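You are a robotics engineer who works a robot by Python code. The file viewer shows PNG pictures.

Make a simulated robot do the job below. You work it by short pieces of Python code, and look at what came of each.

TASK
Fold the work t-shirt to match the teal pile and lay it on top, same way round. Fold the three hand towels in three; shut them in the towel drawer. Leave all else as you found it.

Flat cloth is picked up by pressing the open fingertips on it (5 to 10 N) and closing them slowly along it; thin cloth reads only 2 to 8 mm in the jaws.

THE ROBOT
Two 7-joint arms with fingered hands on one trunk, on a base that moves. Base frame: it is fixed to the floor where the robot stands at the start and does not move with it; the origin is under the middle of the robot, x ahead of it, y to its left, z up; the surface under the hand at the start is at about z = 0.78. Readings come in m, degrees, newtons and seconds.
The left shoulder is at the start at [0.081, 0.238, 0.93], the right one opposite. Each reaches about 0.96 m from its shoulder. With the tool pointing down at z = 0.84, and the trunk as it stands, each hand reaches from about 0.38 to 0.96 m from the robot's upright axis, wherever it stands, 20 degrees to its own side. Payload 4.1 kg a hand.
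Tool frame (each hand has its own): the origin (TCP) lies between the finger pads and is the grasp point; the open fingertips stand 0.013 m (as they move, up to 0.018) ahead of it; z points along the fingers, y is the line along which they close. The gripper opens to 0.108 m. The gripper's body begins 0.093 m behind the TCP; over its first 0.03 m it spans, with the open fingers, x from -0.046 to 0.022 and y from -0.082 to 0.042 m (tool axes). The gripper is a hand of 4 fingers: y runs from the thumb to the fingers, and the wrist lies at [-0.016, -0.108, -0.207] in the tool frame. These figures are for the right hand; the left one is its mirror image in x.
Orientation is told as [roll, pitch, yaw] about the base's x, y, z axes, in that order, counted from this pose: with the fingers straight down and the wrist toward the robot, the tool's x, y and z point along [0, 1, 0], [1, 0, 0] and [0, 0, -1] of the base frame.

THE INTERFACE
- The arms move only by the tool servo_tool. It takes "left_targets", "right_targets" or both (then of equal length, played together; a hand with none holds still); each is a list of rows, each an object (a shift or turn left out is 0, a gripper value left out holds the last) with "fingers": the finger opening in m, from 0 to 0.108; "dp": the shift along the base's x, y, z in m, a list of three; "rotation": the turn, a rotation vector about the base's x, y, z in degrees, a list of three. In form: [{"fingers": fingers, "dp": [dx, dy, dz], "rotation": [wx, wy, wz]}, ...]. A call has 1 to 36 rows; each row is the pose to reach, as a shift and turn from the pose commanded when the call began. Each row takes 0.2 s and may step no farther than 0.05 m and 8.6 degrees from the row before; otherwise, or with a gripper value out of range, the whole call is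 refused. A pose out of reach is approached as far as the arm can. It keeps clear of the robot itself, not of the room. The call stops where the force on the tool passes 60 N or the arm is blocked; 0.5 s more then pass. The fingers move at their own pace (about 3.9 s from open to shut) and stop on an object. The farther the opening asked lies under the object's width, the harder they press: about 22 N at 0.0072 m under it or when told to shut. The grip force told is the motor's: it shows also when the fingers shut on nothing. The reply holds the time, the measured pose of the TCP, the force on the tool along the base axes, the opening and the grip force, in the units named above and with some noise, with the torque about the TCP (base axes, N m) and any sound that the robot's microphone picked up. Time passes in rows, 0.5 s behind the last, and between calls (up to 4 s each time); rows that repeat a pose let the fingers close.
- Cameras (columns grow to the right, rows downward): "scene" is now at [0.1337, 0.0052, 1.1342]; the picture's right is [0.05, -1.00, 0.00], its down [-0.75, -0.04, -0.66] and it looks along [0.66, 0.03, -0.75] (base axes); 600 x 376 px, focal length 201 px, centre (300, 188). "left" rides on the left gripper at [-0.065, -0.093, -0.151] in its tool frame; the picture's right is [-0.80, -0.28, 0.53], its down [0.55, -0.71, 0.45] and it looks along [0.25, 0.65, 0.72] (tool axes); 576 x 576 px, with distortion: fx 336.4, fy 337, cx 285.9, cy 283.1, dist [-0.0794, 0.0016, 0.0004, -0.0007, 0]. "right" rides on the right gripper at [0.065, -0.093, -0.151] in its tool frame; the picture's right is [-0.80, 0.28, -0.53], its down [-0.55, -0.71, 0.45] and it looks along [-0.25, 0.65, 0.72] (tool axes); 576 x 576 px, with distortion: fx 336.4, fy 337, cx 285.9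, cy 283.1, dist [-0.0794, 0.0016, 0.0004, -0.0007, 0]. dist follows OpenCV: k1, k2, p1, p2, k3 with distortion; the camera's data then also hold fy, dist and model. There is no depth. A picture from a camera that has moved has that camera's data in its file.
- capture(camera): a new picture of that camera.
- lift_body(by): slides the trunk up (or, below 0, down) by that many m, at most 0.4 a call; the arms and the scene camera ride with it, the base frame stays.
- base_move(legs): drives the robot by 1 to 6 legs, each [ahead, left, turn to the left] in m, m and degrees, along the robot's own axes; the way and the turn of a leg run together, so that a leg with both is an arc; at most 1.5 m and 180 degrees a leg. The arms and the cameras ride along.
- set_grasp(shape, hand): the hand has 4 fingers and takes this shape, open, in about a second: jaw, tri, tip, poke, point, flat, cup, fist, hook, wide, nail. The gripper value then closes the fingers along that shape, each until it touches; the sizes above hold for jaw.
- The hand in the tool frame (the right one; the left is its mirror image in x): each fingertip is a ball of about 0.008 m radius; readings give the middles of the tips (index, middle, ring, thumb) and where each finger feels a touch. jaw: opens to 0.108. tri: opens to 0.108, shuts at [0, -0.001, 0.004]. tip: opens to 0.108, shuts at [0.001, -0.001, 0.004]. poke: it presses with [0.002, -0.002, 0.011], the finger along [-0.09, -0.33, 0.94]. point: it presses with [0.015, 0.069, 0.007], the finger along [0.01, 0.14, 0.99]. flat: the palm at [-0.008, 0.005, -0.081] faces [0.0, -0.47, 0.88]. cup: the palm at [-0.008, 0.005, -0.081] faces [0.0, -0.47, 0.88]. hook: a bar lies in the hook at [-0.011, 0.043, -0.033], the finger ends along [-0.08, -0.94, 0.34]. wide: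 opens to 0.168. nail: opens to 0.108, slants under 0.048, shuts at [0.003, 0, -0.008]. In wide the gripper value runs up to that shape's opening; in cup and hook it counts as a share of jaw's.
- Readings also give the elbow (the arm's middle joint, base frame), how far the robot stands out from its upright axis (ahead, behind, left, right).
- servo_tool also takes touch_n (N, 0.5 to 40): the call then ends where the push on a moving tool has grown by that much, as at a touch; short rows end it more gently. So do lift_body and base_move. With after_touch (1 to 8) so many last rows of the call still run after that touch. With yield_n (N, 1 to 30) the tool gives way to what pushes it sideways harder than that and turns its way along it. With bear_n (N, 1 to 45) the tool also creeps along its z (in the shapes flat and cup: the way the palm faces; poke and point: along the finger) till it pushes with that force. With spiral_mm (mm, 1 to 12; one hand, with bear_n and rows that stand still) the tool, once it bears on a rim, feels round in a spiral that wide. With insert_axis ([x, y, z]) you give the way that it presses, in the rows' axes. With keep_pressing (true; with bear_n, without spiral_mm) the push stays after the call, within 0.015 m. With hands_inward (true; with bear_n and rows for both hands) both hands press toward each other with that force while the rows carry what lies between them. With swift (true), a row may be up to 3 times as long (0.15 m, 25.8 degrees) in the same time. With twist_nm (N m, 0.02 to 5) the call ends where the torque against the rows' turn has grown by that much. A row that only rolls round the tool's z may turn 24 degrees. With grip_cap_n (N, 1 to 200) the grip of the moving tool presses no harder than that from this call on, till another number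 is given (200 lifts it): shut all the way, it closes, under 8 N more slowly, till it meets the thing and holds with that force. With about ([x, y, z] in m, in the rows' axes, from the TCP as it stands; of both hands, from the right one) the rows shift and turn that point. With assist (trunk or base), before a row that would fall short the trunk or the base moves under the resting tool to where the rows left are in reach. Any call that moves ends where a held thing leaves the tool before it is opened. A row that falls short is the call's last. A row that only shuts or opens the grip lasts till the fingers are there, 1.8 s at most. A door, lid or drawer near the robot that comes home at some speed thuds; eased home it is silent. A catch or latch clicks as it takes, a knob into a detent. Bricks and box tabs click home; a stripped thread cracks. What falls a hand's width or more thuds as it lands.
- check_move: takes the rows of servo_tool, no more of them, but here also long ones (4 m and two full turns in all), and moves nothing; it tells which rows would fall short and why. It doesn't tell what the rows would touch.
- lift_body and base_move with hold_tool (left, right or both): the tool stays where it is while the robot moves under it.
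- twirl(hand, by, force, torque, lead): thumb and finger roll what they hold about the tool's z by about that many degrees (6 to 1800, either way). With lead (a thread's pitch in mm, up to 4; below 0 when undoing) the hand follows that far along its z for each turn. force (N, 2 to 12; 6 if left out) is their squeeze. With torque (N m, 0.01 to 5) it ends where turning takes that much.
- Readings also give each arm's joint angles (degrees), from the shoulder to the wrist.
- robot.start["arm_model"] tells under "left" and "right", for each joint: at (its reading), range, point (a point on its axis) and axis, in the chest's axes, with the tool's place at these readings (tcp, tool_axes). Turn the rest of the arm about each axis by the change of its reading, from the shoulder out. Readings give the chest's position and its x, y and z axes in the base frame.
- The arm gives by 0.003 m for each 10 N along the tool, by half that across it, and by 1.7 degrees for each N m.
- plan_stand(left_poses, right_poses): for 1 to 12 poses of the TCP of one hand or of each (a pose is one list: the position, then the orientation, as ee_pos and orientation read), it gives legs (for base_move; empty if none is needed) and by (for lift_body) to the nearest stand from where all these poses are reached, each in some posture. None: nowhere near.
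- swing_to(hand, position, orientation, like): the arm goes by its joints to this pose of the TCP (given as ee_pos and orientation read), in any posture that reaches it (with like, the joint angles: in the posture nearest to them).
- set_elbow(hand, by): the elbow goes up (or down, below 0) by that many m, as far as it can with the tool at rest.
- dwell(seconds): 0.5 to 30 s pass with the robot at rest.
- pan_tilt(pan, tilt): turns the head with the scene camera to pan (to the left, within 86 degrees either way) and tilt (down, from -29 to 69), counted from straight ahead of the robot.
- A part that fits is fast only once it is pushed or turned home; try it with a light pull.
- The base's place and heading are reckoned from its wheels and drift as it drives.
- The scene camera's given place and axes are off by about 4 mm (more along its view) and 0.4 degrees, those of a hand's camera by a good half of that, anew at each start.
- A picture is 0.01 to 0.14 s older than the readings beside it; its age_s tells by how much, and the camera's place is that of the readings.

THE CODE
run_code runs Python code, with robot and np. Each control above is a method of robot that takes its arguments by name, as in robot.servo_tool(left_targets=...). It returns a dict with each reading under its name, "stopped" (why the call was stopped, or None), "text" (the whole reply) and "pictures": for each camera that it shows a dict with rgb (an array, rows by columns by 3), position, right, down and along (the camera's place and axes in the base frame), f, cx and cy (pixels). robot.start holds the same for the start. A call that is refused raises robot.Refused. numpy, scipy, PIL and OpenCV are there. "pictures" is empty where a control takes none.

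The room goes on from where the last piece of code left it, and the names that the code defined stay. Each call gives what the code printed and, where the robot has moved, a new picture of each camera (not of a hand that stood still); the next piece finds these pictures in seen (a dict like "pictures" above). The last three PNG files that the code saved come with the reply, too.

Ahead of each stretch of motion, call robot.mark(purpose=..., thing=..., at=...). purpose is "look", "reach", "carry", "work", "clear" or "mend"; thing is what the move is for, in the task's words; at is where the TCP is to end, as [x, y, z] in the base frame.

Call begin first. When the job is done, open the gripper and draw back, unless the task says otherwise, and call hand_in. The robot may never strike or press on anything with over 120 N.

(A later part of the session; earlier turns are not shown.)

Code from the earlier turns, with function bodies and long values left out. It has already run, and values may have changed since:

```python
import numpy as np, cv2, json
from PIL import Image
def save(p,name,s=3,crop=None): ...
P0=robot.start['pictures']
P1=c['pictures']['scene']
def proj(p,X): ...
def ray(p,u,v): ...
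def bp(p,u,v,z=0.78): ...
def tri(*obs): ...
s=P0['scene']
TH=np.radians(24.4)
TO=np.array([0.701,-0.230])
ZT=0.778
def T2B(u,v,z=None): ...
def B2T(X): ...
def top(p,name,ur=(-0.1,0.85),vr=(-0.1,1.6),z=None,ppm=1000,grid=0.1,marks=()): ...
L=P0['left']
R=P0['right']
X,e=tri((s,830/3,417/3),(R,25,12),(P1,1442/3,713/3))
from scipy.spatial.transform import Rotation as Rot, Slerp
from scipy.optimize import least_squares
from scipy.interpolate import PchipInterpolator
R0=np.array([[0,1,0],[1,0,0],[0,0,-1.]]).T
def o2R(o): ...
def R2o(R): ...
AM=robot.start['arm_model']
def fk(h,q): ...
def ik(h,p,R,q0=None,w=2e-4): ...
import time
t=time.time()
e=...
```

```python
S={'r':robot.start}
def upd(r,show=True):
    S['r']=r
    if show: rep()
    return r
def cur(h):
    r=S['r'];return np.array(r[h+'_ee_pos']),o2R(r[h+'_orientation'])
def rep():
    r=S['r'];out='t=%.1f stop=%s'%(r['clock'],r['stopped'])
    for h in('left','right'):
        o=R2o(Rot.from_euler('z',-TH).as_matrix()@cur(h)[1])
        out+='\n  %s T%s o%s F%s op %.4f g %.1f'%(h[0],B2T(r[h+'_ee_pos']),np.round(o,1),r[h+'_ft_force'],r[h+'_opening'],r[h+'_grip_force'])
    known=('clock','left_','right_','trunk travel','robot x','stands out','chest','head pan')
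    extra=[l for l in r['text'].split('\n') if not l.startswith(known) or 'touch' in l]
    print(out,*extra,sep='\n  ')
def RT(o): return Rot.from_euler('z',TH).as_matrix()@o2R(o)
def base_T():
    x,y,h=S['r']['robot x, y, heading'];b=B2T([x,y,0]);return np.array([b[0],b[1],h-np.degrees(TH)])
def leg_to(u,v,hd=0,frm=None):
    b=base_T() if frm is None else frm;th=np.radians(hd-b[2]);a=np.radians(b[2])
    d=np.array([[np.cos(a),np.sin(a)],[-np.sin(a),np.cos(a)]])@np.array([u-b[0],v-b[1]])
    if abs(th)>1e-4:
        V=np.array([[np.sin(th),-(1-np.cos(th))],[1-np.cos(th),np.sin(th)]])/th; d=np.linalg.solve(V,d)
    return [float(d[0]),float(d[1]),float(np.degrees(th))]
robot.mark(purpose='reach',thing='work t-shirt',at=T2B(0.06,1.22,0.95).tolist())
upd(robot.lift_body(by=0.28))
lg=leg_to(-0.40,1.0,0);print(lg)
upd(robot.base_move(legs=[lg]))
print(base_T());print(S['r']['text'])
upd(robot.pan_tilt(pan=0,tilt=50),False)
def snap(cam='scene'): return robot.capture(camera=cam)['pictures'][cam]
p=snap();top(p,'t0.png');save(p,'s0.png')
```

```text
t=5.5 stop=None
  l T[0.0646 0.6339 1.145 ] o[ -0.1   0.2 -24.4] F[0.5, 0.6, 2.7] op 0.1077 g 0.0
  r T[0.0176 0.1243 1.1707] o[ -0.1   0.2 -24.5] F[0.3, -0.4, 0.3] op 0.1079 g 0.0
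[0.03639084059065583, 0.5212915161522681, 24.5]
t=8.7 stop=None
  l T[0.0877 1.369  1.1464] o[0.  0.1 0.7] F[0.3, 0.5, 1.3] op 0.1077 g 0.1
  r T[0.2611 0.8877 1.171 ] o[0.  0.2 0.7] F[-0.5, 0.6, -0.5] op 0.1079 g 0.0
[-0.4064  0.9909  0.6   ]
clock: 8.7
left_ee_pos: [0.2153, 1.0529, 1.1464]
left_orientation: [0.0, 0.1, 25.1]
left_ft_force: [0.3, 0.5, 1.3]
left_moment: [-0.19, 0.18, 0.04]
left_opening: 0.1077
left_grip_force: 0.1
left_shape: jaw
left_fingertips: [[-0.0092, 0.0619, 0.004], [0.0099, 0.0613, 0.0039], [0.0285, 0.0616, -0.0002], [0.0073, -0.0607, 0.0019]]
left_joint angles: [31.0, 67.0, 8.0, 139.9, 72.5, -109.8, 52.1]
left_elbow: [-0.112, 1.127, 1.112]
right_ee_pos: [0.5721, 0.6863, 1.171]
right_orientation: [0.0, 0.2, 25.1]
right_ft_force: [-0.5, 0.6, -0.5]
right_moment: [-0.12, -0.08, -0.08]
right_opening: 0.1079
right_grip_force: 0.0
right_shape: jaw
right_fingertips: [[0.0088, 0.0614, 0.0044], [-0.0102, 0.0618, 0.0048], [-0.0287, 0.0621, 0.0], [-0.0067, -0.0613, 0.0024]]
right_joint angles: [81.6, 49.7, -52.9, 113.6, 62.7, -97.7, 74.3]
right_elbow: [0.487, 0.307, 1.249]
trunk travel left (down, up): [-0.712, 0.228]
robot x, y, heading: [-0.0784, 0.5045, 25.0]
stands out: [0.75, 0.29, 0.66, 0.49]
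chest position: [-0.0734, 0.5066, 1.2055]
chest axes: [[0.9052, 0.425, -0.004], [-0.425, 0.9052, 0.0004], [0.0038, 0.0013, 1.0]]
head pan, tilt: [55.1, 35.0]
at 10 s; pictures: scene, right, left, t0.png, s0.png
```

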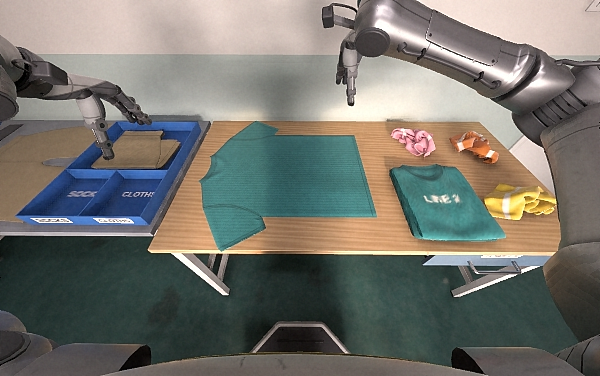

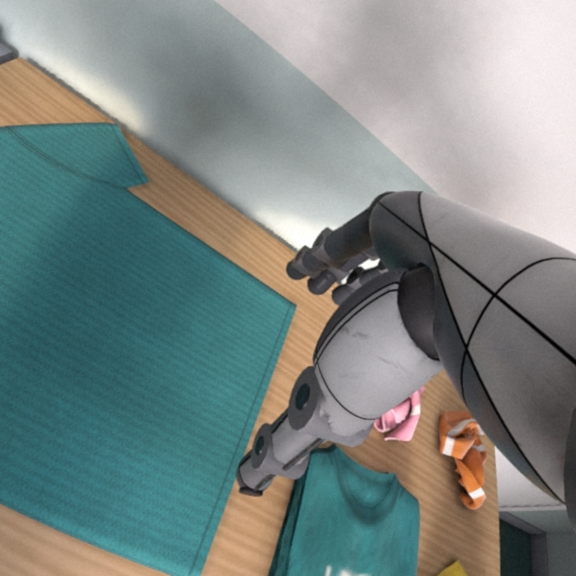

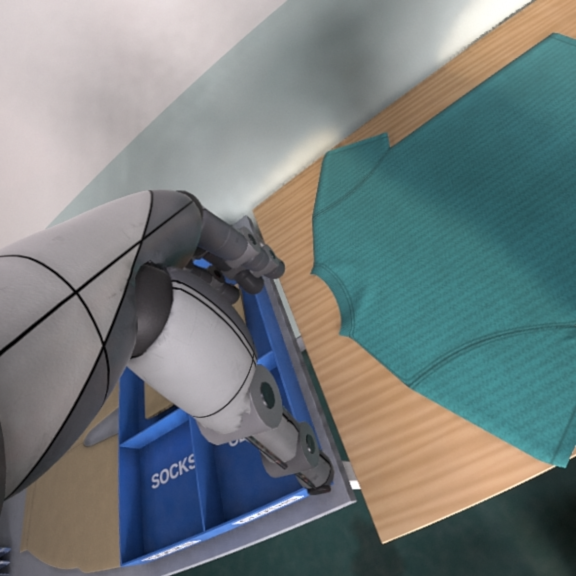

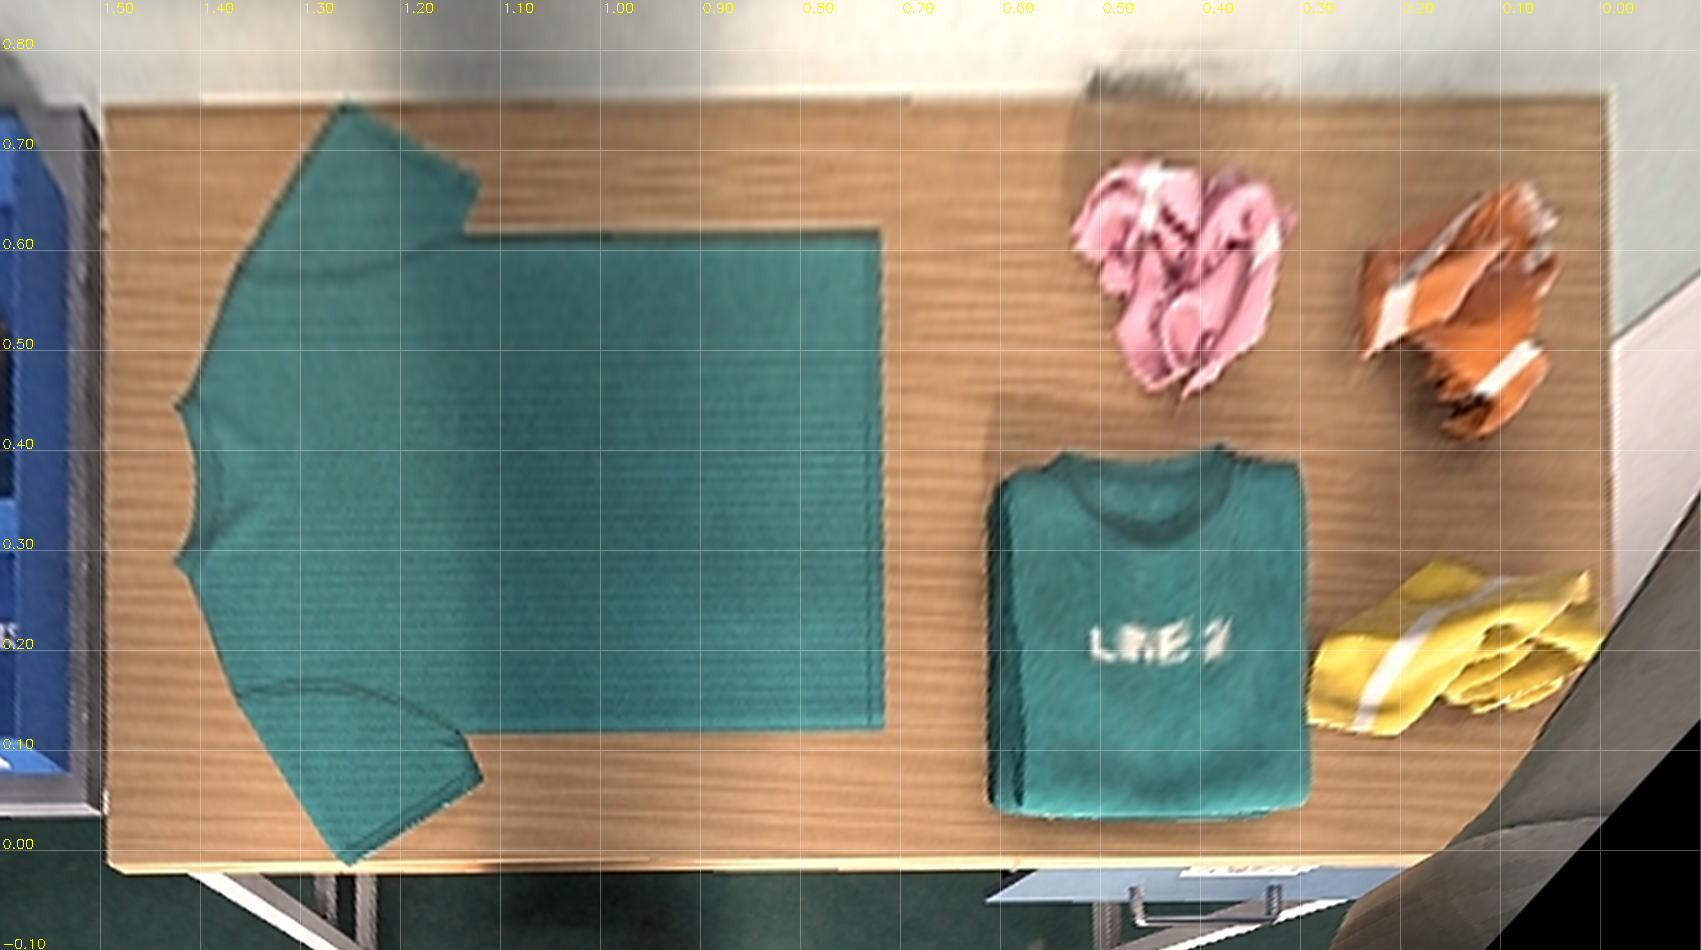

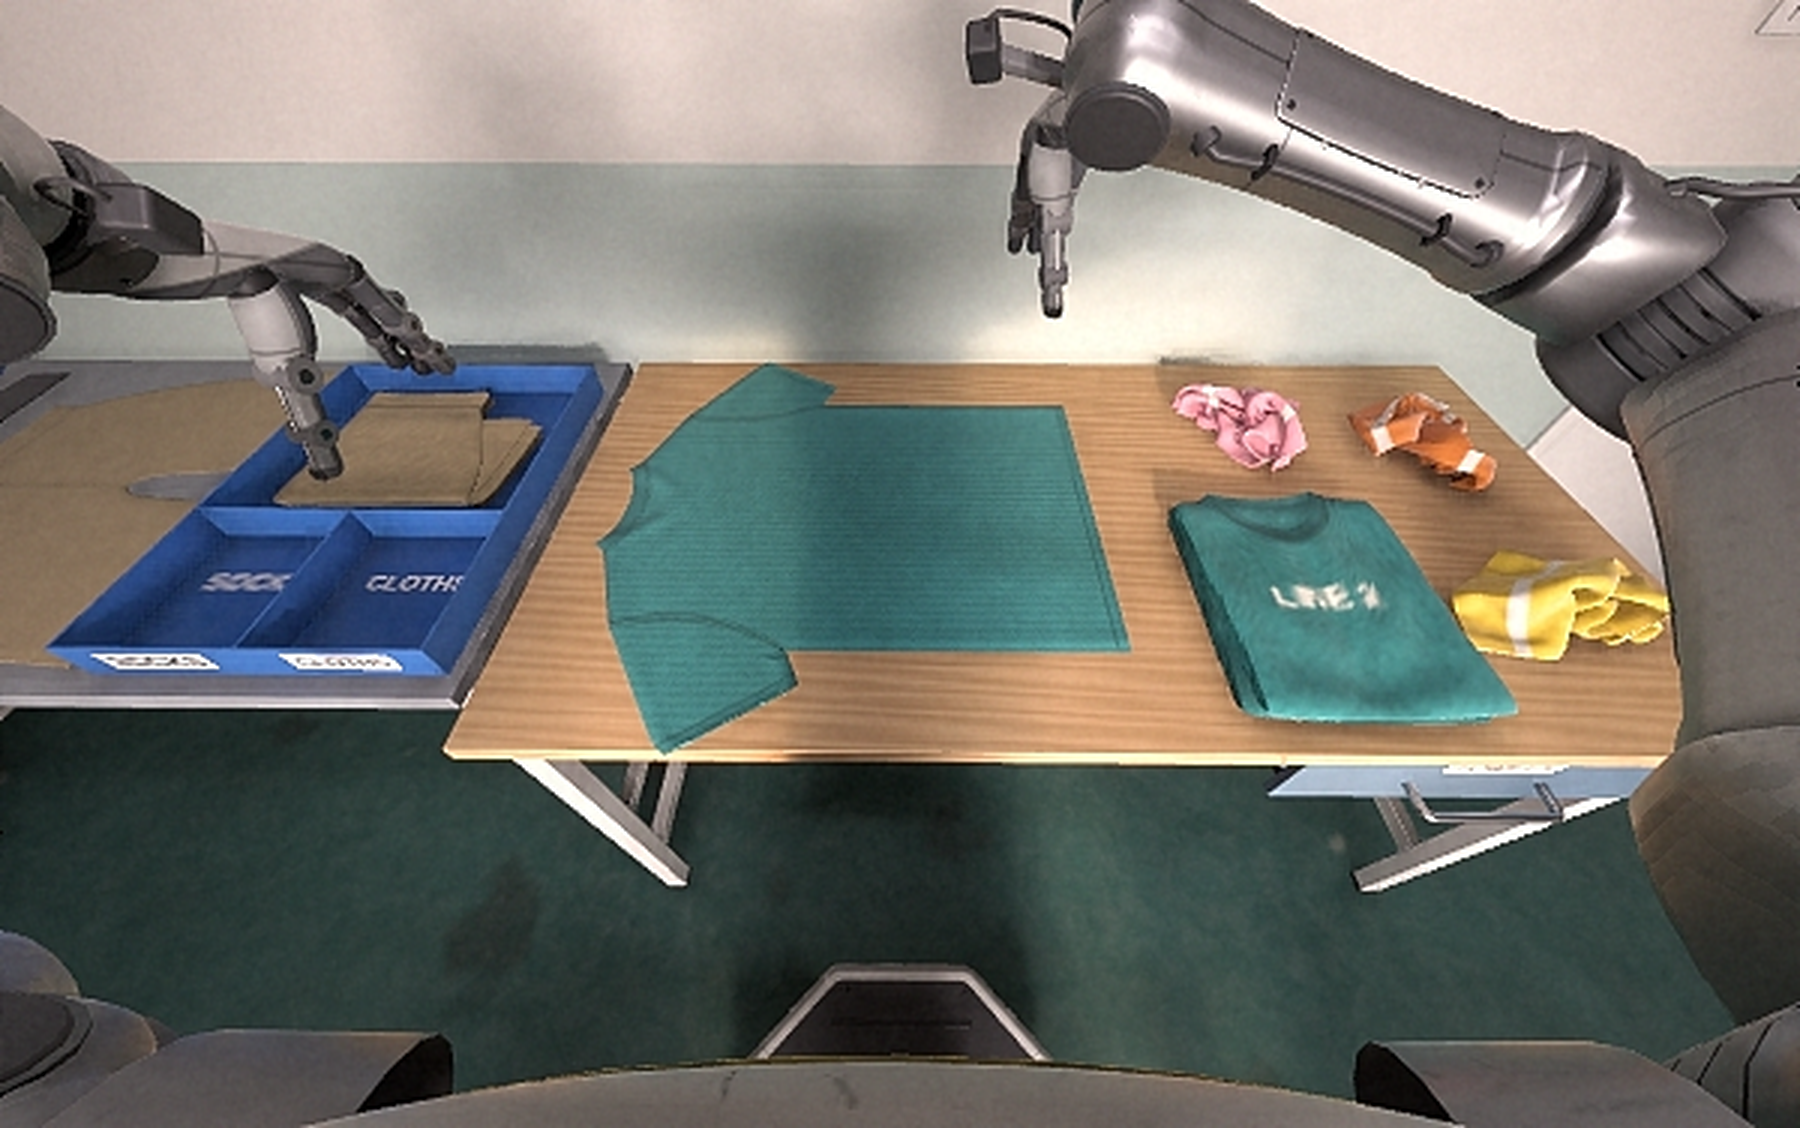

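```python
def refit(du,dv,dth,about=(0,0)):
    # the table point 'about' (true coords) is seen at about+(du,dv); the table is turned by dth (ccw)
    global TO,TH
    P=T2B(about[0]+du,about[1]+dv)[:2]; TH=TH+np.radians(dth)
    TO=P-np.array([about[0]*np.cos(TH)-about[1]*np.sin(TH),about[0]*np.sin(TH)+about[1]*np.cos(TH)])
refit(-0.012,-0.007,0.35,(0,1.5))
Pa=snap();La=snap('left');Ra=snap('right')
for n,obs in dict(neckN=[(Pa,597/3,544/3),(La,340,335)],neckF=[(Pa,630/3,467/3),(La,311,273)],slN=[(Pa,664/3,753/3),(La,566,467)],hemF=[(Pa,1062/3,407/3),(La,555,33),(Ra,296,305)],slF=[(Pa,768/3,364/3),(La,326,153),(Ra,117,123)],slF2=[(Pa,836/3,387/3),(La,387,133),(Ra,149,181)],corner=[(Pa,443/3,749/3),(La,382,542)]).items():
    X,e=tri(*obs);print(n,B2T(X),np.round(e,4),[B2T(bp(*o,ZT))[:2] for o in obs])
top(La,'t0.png',ur=(-0.05,0.8),vr=(0.65,1.55),ppm=1200);top(Ra,'t1.png',ur=(-0.05,0.8),vr=(0.0,1.55),ppm=1100);top(Pa,'t2.png',ur=(-0.05,0.8),vr=(0.65,1.55),ppm=1200)
```

```text
neckN [0.3026 1.4346 0.7726] [0.0006 0.0006] [array([0.2984, 1.4307]), array([0.299 , 1.4336])]
neckF [0.4602 1.4329 0.777 ] [0.0015 0.0015] [array([0.4611, 1.4321]), array([0.4575, 1.4332])]
slN [-0.0061  1.2565  0.7844] [0.0002 0.0002] [array([-0.0033,  1.259 ]), array([-0.0064,  1.2559])]
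hemF [0.6267 0.7271 0.7802] [0.0042 0.0028 0.0052] [array([0.6239, 0.7248]), array([0.6316, 0.7203]), array([0.6315, 0.7305])]
slF [0.7614 1.2619 0.7804] [0.0065 0.0014 0.0058] [array([0.7549, 1.2575]), array([0.7672, 1.261 ]), array([0.77  , 1.2694])]
slF2 [0.676  1.1262 0.7837] [0.0039 0.0004 0.0036] [array([0.6811, 1.1236]), array([0.684 , 1.1242]), array([0.6833, 1.1318])]
corner [-0.0005  1.4997  0.7783] [0.0002 0.0002] [array([-0.0005,  1.5001]), array([-0.0003,  1.4996])]
at 10 s; pictures: t0.png, t1.png, t2.png
```

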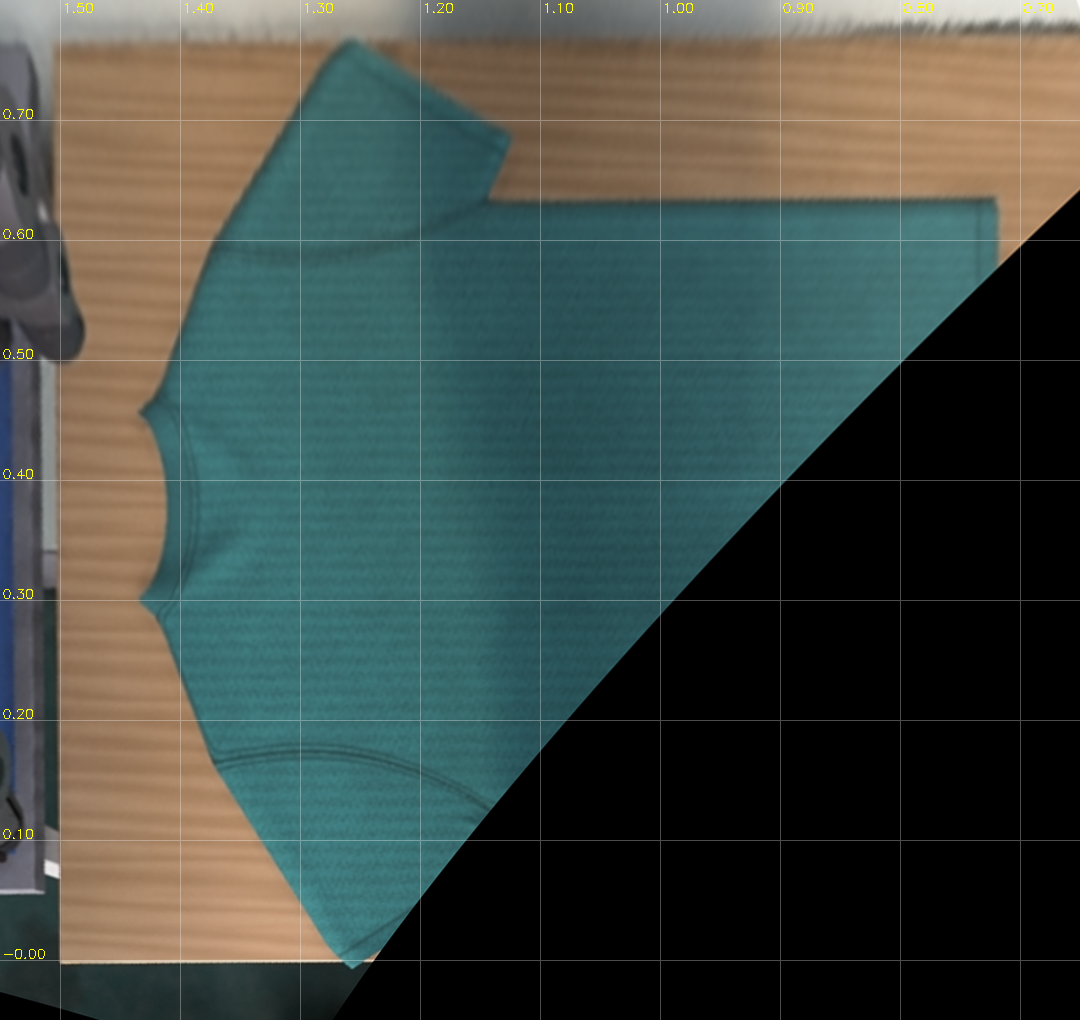

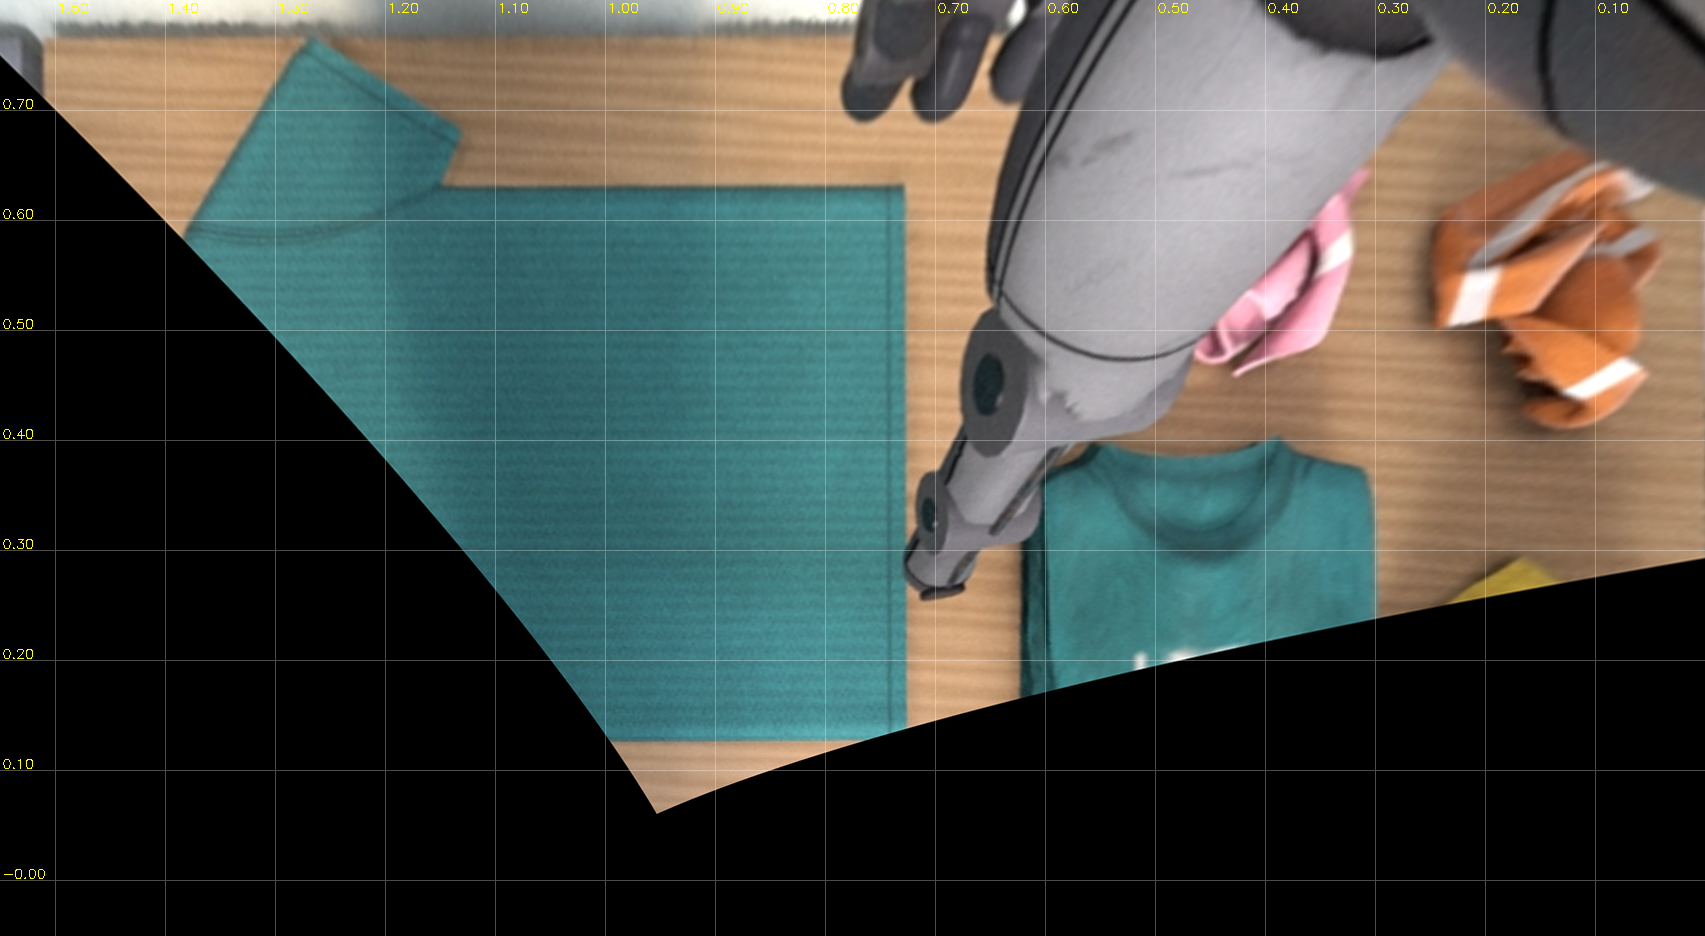

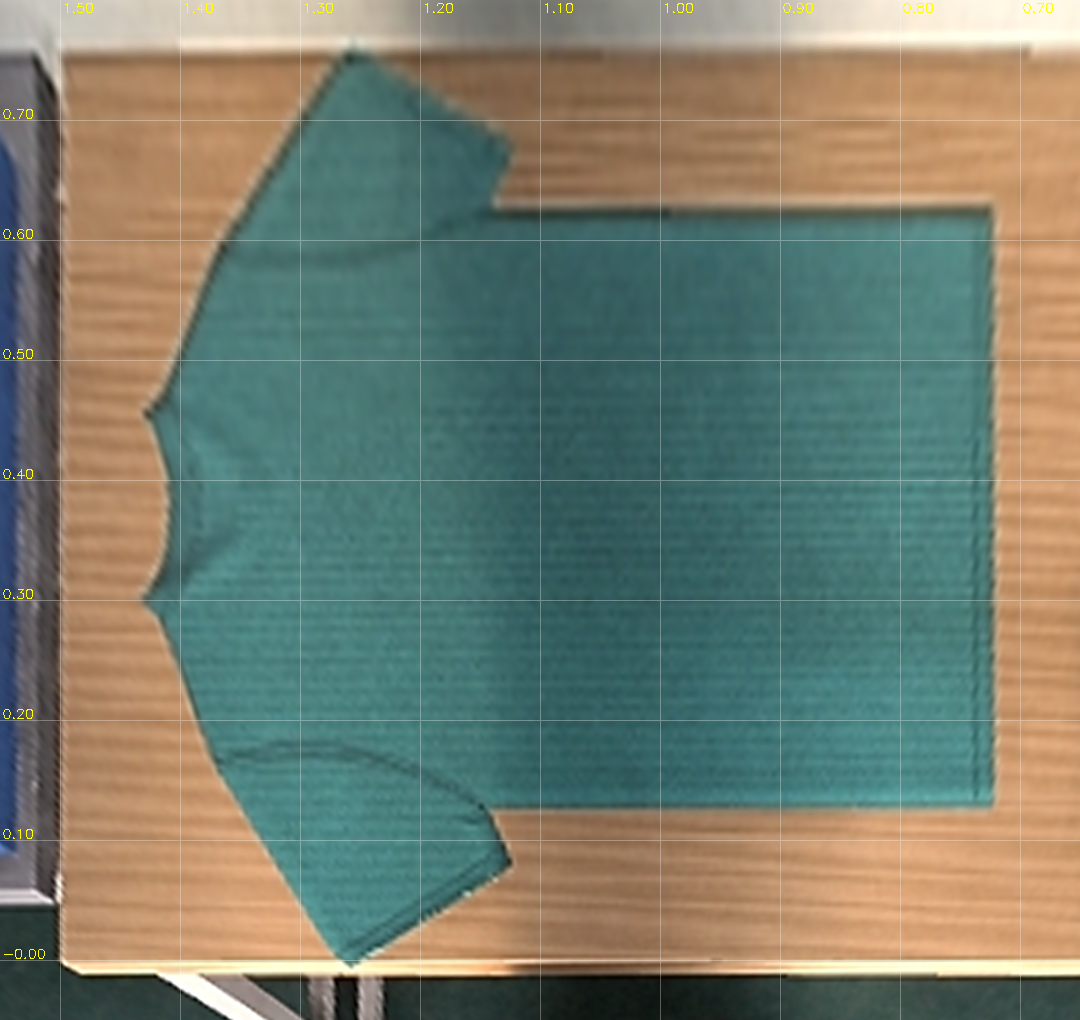

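```python
from scipy.interpolate import CubicSpline
FING={'left':0.108,'right':0.108}
def curT(h):
    p,R=cur(h);return B2T(p),R2o(Rot.from_euler('z',-TH).as_matrix()@R)
def plan(wps,v=0.22,w=38,ease=True,nmin=2,n=None):
    # wps: {hand:[(posT,oriT or None,fingers or None),...]} same count; returns rows
    hs=list(wps);K=len(wps[hs[0]]);D={}
    seg=np.zeros(K)
    for h in hs:
        p0,R0_=cur(h);P=[np.zeros(3)];W=[np.zeros(3)];F=[FING[h]];Rl=[R0_]
        for wp in wps[h]:
            p,o,f=(list(wp)+[None,None])[:3]
            P.append(P[-1] if p is None else T2B(*p)-p0)
            Rl.append(Rl[-1] if o is None else RT(o))
            W.append(Rot.from_matrix(Rl[-1]@R0_.T).as_rotvec(degrees=True));F.append(F[-1] if f is None else f)
        P,W,F=map(np.array,(P,W,F));D[h]=(P,W,F)
        seg=np.maximum(seg,np.maximum(np.linalg.norm(np.diff(P,axis=0),axis=1)/v,np.linalg.norm(np.diff(W,axis=0),axis=1)/w))
    seg=np.maximum(seg,0.02);tk=np.r_[0,np.cumsum(seg)]
    N=n or max(nmin,int(np.ceil(tk[-1]/0.2))+(2 if ease else 0))
    while True:
        wt=np.ones(N)
        if ease and N>=4: wt[0]=wt[-1]=0.35;wt[1]=wt[-2]=0.75
        ts=np.cumsum(wt)/wt.sum()*tk[-1];out={};ok=True
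        for h in hs:
            P,W,F=D[h];Pi=PchipInterpolator(tk,P)(ts);Wi=PchipInterpolator(tk,W)(ts);Fi=np.interp(ts,tk,F)
            dP=np.linalg.norm(np.diff(np.vstack([np.zeros(3),Pi]),axis=0),axis=1).max()
            Rs=Rot.from_rotvec(np.vstack([np.zeros(3),Wi]),degrees=True);dW=np.degrees((Rs[1:]*Rs[:-1].inv()).magnitude()).max()
            if dP>0.0492 or dW>8.45: ok=False
            rows=[]
            for a,b,c in zip(Pi,Wi,Fi):
                row={'dp':[float(x) for x in a],'rotation':[float(x) for x in b]}
                if np.ptp(F)>1e-6: row['fingers']=float(np.clip(c,0,0.108))
                rows.append(row)
            out[h+'_targets']=rows
        if ok: return out,{h:D[h][2][-1] for h in hs}
        N+=1
def go(left=None,right=None,v=0.22,w=38,ease=True,n=None,check=False,show=True,**kw):
    wps={h:x for h,x in(('left',left),('right',right)) if x is not None}
    out,F=plan(wps,v,w,ease,n=n)
    N=len(next(iter(out.values())))
    if check:
        if N>36: out={k:[x[i] for i in np.linspace(0,N-1,36).astype(int)] for k,x in out.items()}
        print(N,robot.check_move(**out)['text']);return
    assert N<=36,N
    r=robot.servo_tool(**out,**kw);FING.update(F)
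    return upd(r,show)
def mark(pu,th,p): robot.mark(purpose=pu,thing=th,at=[float(x) for x in T2B(*p)])
Lw=[((0.045,1.25,0.83),(0,0,0),0.04)];Rw=[((0.163,0.755,0.83),(0,0,0),0.04)]
go(Lw,Rw,check=True)
mark('reach','work t-shirt',Lw[-1][0]);go(Lw,Rw)
print(S['r']['left_fingertips'],S['r']['right_fingertips'],S['r']['stands out'],S['r']['left_joint angles'],S['r']['right_joint angles'])
```

```text
11 left hand would fall short: row 3, 4, 5, 6, 7, 8, 9, 10, 11 (row 3: joint 4, 6 at its end (1 is at the shoulder); short by 0.026 m and 0.0 degrees; another posture of the arm reaches the last pose; with assist the robot looks for a place from which the rows are in reach)
left fingertips at the last pose, as now bent (base frame): [[0.277, 0.932, 0.827], [0.27, 0.95, 0.827], [0.263, 0.966, 0.831], [0.16, 0.896, 0.829]]
right fingertips at the last pose, as now bent (base frame): [[0.584, 0.549, 0.827], [0.593, 0.532, 0.827], [0.6, 0.516, 0.831], [0.48, 0.483, 0.829]]
t=12.5 stop=None
  l T[0.0914 1.3577 1.0983] o[0.1 0.2 0.3] F[0.1, 1.8, 1.4] op 0.0929 g 0.0
  r T[0.2434 0.8623 1.0953] o[0.  0.1 0.3] F[0.8, 1.0, 0.0] op 0.0904 g 0.1
  left hand out of reach, approached as far as the arm can: row 3 (row 3: joint 4, 6 at its end (1 is at the shoulder); short by 0.026 m and 0.0 degrees)
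  left joints allow a turn about the tool's z of: [240.0, 0.0]
  right joints allow a turn about the tool's z of: [140.0, -230.0]
[[-0.0092, 0.0541, 0.004], [0.0098, 0.0538, 0.0034], [0.0283, 0.0543, 0.0], [0.0057, -0.0538, 0.0029]] [[0.0076, 0.0525, 0.006], [-0.0107, 0.0509, 0.0036], [-0.0282, 0.0549, 0.0], [-0.0051, -0.0443, 0.004]] [0.72, 0.29, 0.63, 0.53] [27.5, 56.2, 6.6, 144.6, 62.4, -115.6, 50.4] [71.7, 54.5, -54.8, 123.0, 56.1, -93.8, 77.4]
at 12 s; pictures: scene, right, left
```

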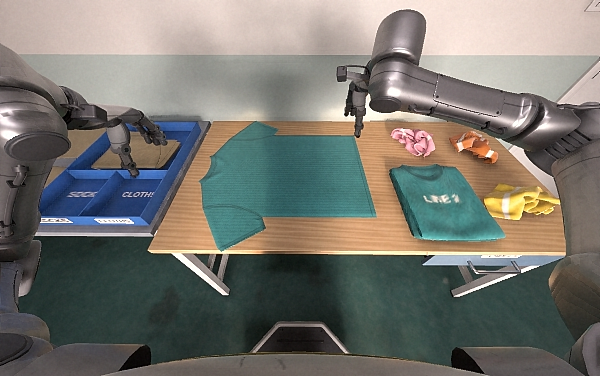

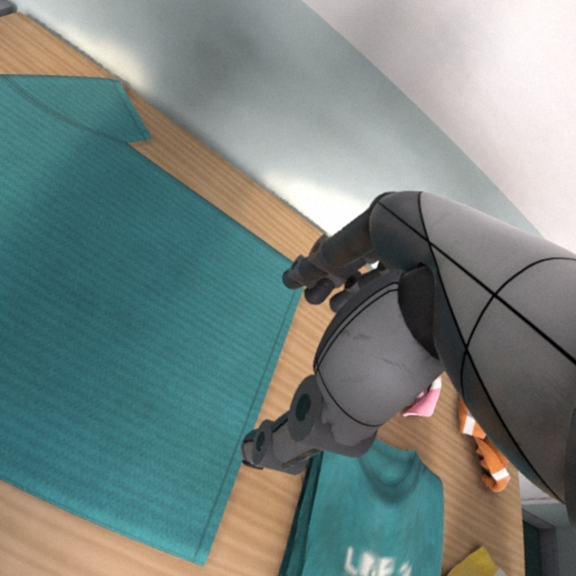

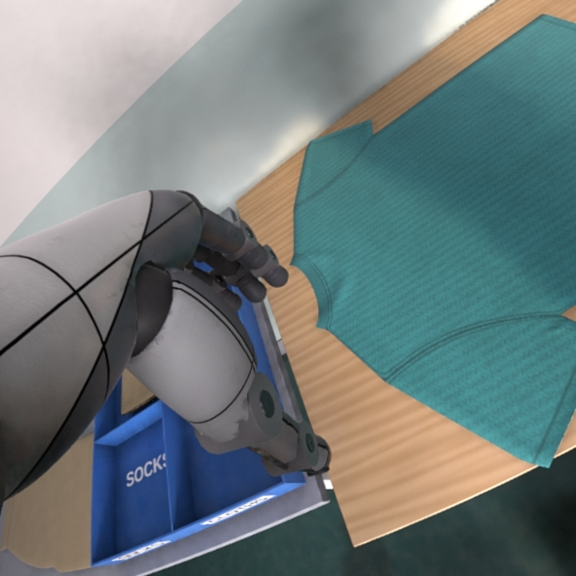

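```python
def go(left=None,right=None,v=0.22,w=38,ease=True,n=None,check=False,show=True,force=False,**kw):
    wps={h:x for h,x in(('left',left),('right',right)) if x is not None}
    out,F=plan(wps,v,w,ease,n=n)
    N=len(next(iter(out.values())))
    oc=out if N<=36 else {k:[x[i] for i in np.linspace(0,N-1,36).astype(int)] for k,x in out.items()}
    txt='\n'.join(l for l in robot.check_move(**oc)['text'].split('\n') if 'fingertips at' not in l)
    if check: print(N,txt);return 'short' not in txt
    if 'short' in txt and not force: raise RuntimeError(txt)
    assert N<=36,N
    r=robot.servo_tool(**out,**kw);FING.update(F)
    return upd(r,show)
FING.update(left=0.093,right=0.09)
Lw=[((0.14,1.34,0.98),(0,0,0),0.06),((0.10,1.28,0.87),(0,0,0),0.04),((0.045,1.25,0.82),(0,0,0),0.04),((0.045,1.25,0.785),(0,0,0),0.04)]
Rw=[((0.21,0.82,0.98),(0,0,0),0.06),((0.175,0.77,0.87),(0,0,0),0.04),((0.163,0.755,0.82),(0,0,0),0.04),((0.163,0.755,0.785),(0,0,0),0.04)]
go(Lw,Rw,check=True)
```

```text
11 every row is in reach
at 12 s; pictures: scene
```

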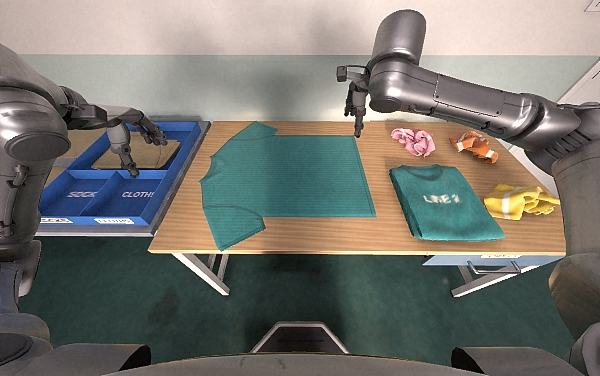

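```python
Lw=[((0.14,1.34,0.98),(0,0,0),0.06),((0.10,1.28,0.87),(0,0,0),0.04),((0.047,1.25,0.815),(0,0,0),0.04)]
Rw=[((0.21,0.82,0.98),(0,0,0),0.06),((0.175,0.77,0.87),(0,0,0),0.04),((0.163,0.755,0.815),(0,0,0),0.04)]
mark('reach','work t-shirt',Lw[-1][0]);go(Lw,Rw,v=0.18)
print(S['r']['left_fingertips'],S['r']['right_fingertips'],S['r']['stands out'],S['r']['left_joint angles'],S['r']['right_joint angles'])
def tipsT(h):
    p,R=cur(h);return B2T(np.array(S['r'][h+'_fingertips'])@R.T+p)
print(tipsT('left'));print(tipsT('right'))
```

```text
t=16.1 stop=None
  l T[0.0465 1.2498 0.8145] o[-0.3  0.1 -0.2] F[-0.8, 1.5, 1.8] op 0.0416 g 0.0
  r T[0.1635 0.755  0.8136] o[-0.1  0.1 -0.3] F[-0.5, -0.3, 0.3] op 0.0391 g 0.0
  left joints allow a turn about the tool's z of: [300.0, -40.0]
  right joints allow a turn about the tool's z of: [90.0, -60.0]
[[-0.0087, 0.0275, 0.0038], [0.0101, 0.028, 0.0033], [0.0265, 0.0273, -0.0003], [0.0021, -0.0281, 0.0026]] [[0.0079, 0.0266, 0.0055], [-0.0108, 0.028, 0.0037], [-0.0274, 0.0282, 0.0002], [-0.0012, -0.0274, 0.0028]] [0.62, 0.29, 0.58, 0.61] [2.2, 45.3, -37.8, 139.8, 6.4, -85.2, 55.8] [35.8, 62.4, -66.9, 125.2, 18.4, -69.4, 81.3]
[[0.074  1.2411 0.8107]
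 [0.0746 1.2599 0.8111]
 [0.0739 1.2763 0.8146]
 [0.0184 1.252  0.8119]]
[[0.1901 0.7628 0.808 ]
 [0.1915 0.7441 0.8099]
 [0.1916 0.7275 0.8134]
 [0.1361 0.7539 0.8108]]
at 16 s; pictures: scene, right, left
```

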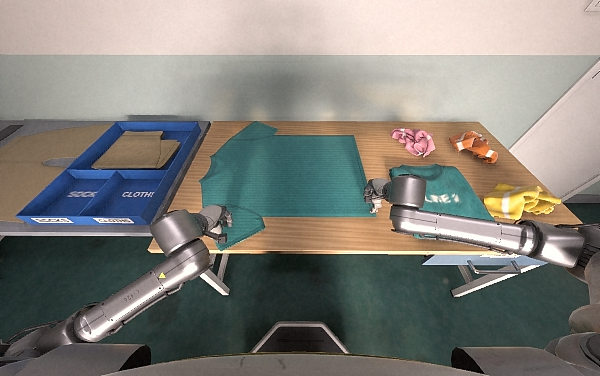

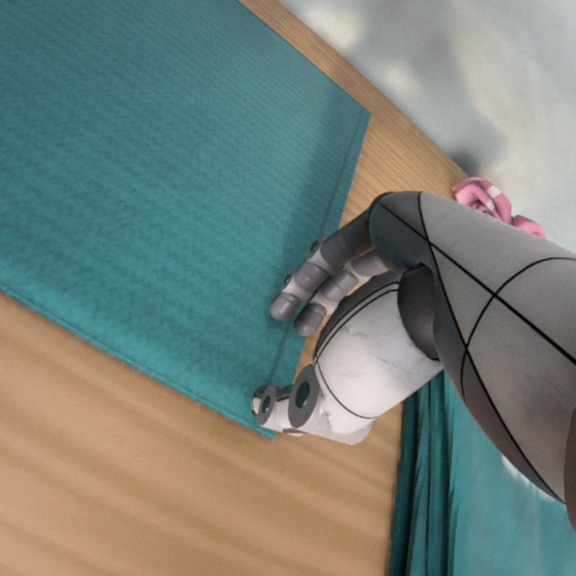

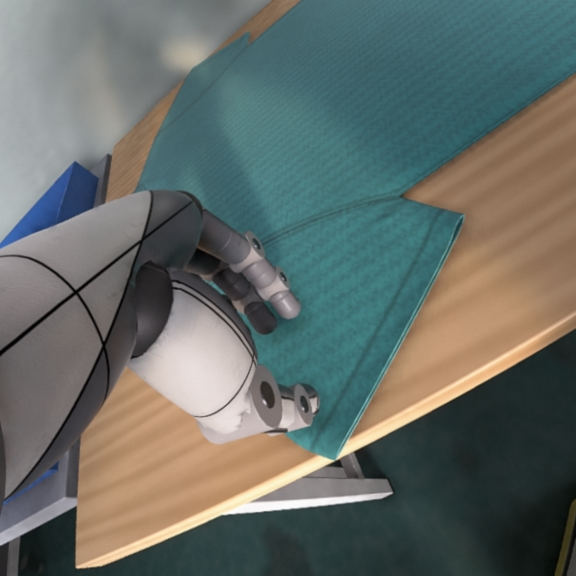

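```python
Lb=snap('left');Rb=snap('right')
save(Lb,'c0.png',4,(240,180,500,480))
top(Lb,'t0.png',ur=(-0.05,0.2),vr=(1.1,1.35),ppm=3000,grid=0.05,z=0.781,marks=tipsT('left'))
top(Rb,'t1.png',ur=(0.05,0.3),vr=(0.65,0.9),ppm=3000,grid=0.05,z=0.781,marks=tipsT('right'))
```

```text
at 16 s; pictures: c0.png, t0.png, t1.png
```

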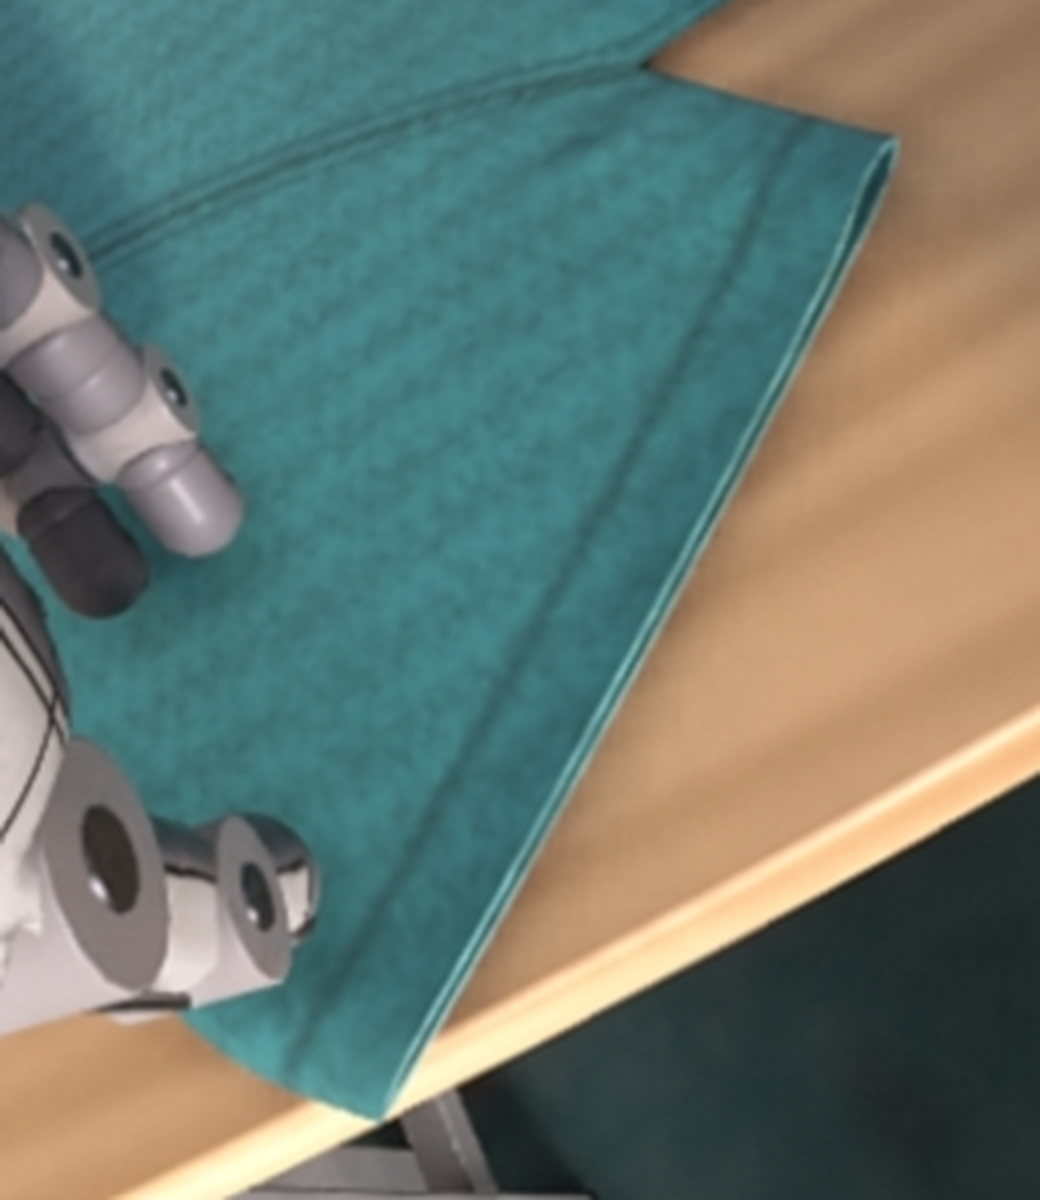

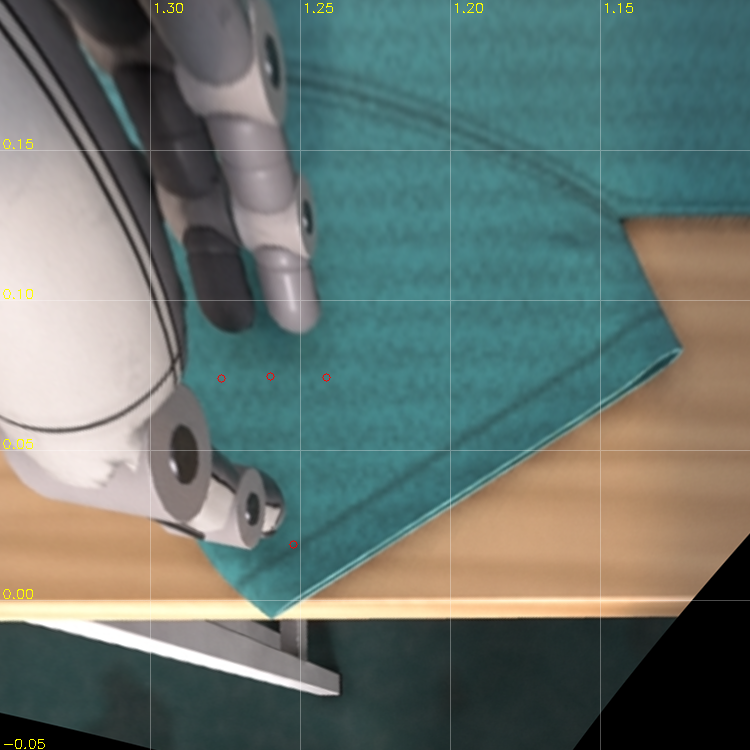

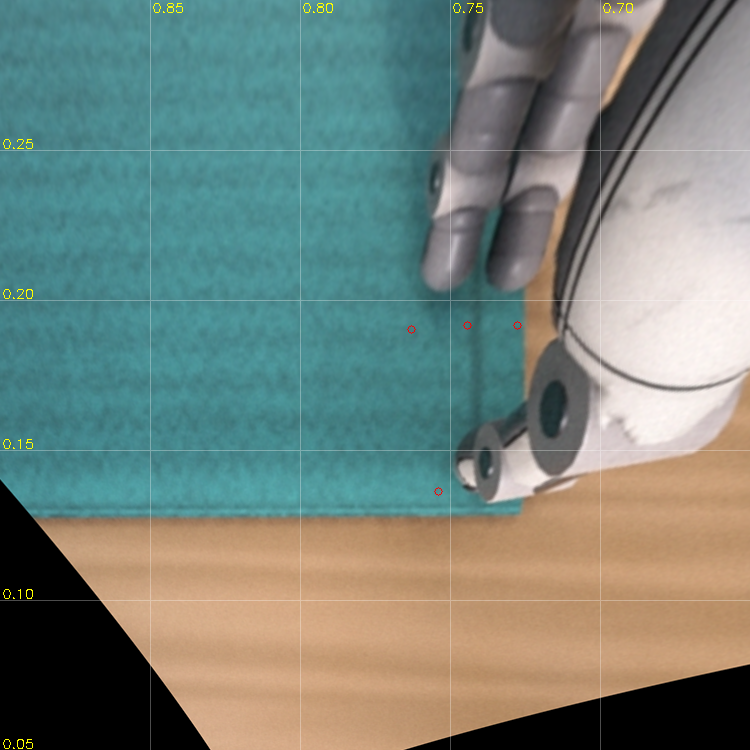

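```python
def pinch(hs,still='fingers',bear=7,down=0.0,pre=4,step=0.005,end=0.004,post=3,show=True):
    # still: which side of the hand stays put on the cloth ('fingers','thumb',None); may be a dict by hand
    out={};f0=max(FING[h] for h in hs);n=int(np.ceil(f0/step))
    for h in hs:
        p,R=cur(h);y=R[:,1].copy();y[2]=0;y/=np.linalg.norm(y)
        st=still[h] if isinstance(still,dict) else still
        sg={'fingers':1,'thumb':-1,None:0}[st];dn=np.array([0,0,-(down[h] if isinstance(down,dict) else down)])
        rows=[{'dp':dn.tolist()} for i in range(pre)]
        for i in range(1,n+post+1):
            f=max(0,FING[h]*(1-i/n));sh=sg*(FING[h]-max(f,end))/2
            rows.append({'dp':(dn+y*sh).tolist(),'fingers':float(f)})
        out[h+'_targets']=rows
    r=robot.servo_tool(**out,bear_n=bear)
    for h in hs: FING[h]=0
    return upd(r,show)
mark('reach','work t-shirt',(0.047,1.25,0.792))
go([((0.047,1.25,0.797),(0,0,0))],[((0.163,0.755,0.798),(0,0,0))],v=0.05,show=False)
upd(robot.servo_tool(left_targets=[{'dp':[0,0,0]}]*4,right_targets=[{'dp':[0,0,0]}]*4,bear_n=7))
print(tipsT('left'));print(tipsT('right'))
```

```text
t=18.9 stop=None
  l T[0.0475 1.2503 0.7944] o[ 0.2 -0.2 -0.2] F[-1.2, 1.0, 7.2] op 0.0374 g 0.0
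  r T[0.1631 0.7546 0.7946] o[-0.1 -0.3  0.2] F[0.4, 0.0, 7.4] op 0.0397 g 0.0
  left joints allow a turn about the tool's z of: [300.0, -80.0]
  right joints allow a turn about the tool's z of: [90.0, -60.0]
[[0.0738 1.2408 0.7889]
 [0.0743 1.2588 0.7908]
 [0.0749 1.2767 0.7949]
 [0.0194 1.2525 0.7917]]
[[0.1898 0.7631 0.7904]
 [0.1898 0.7445 0.7908]
 [0.1914 0.7273 0.7946]
 [0.1357 0.7532 0.7917]]
at 19 s; pictures: scene, right, left
```

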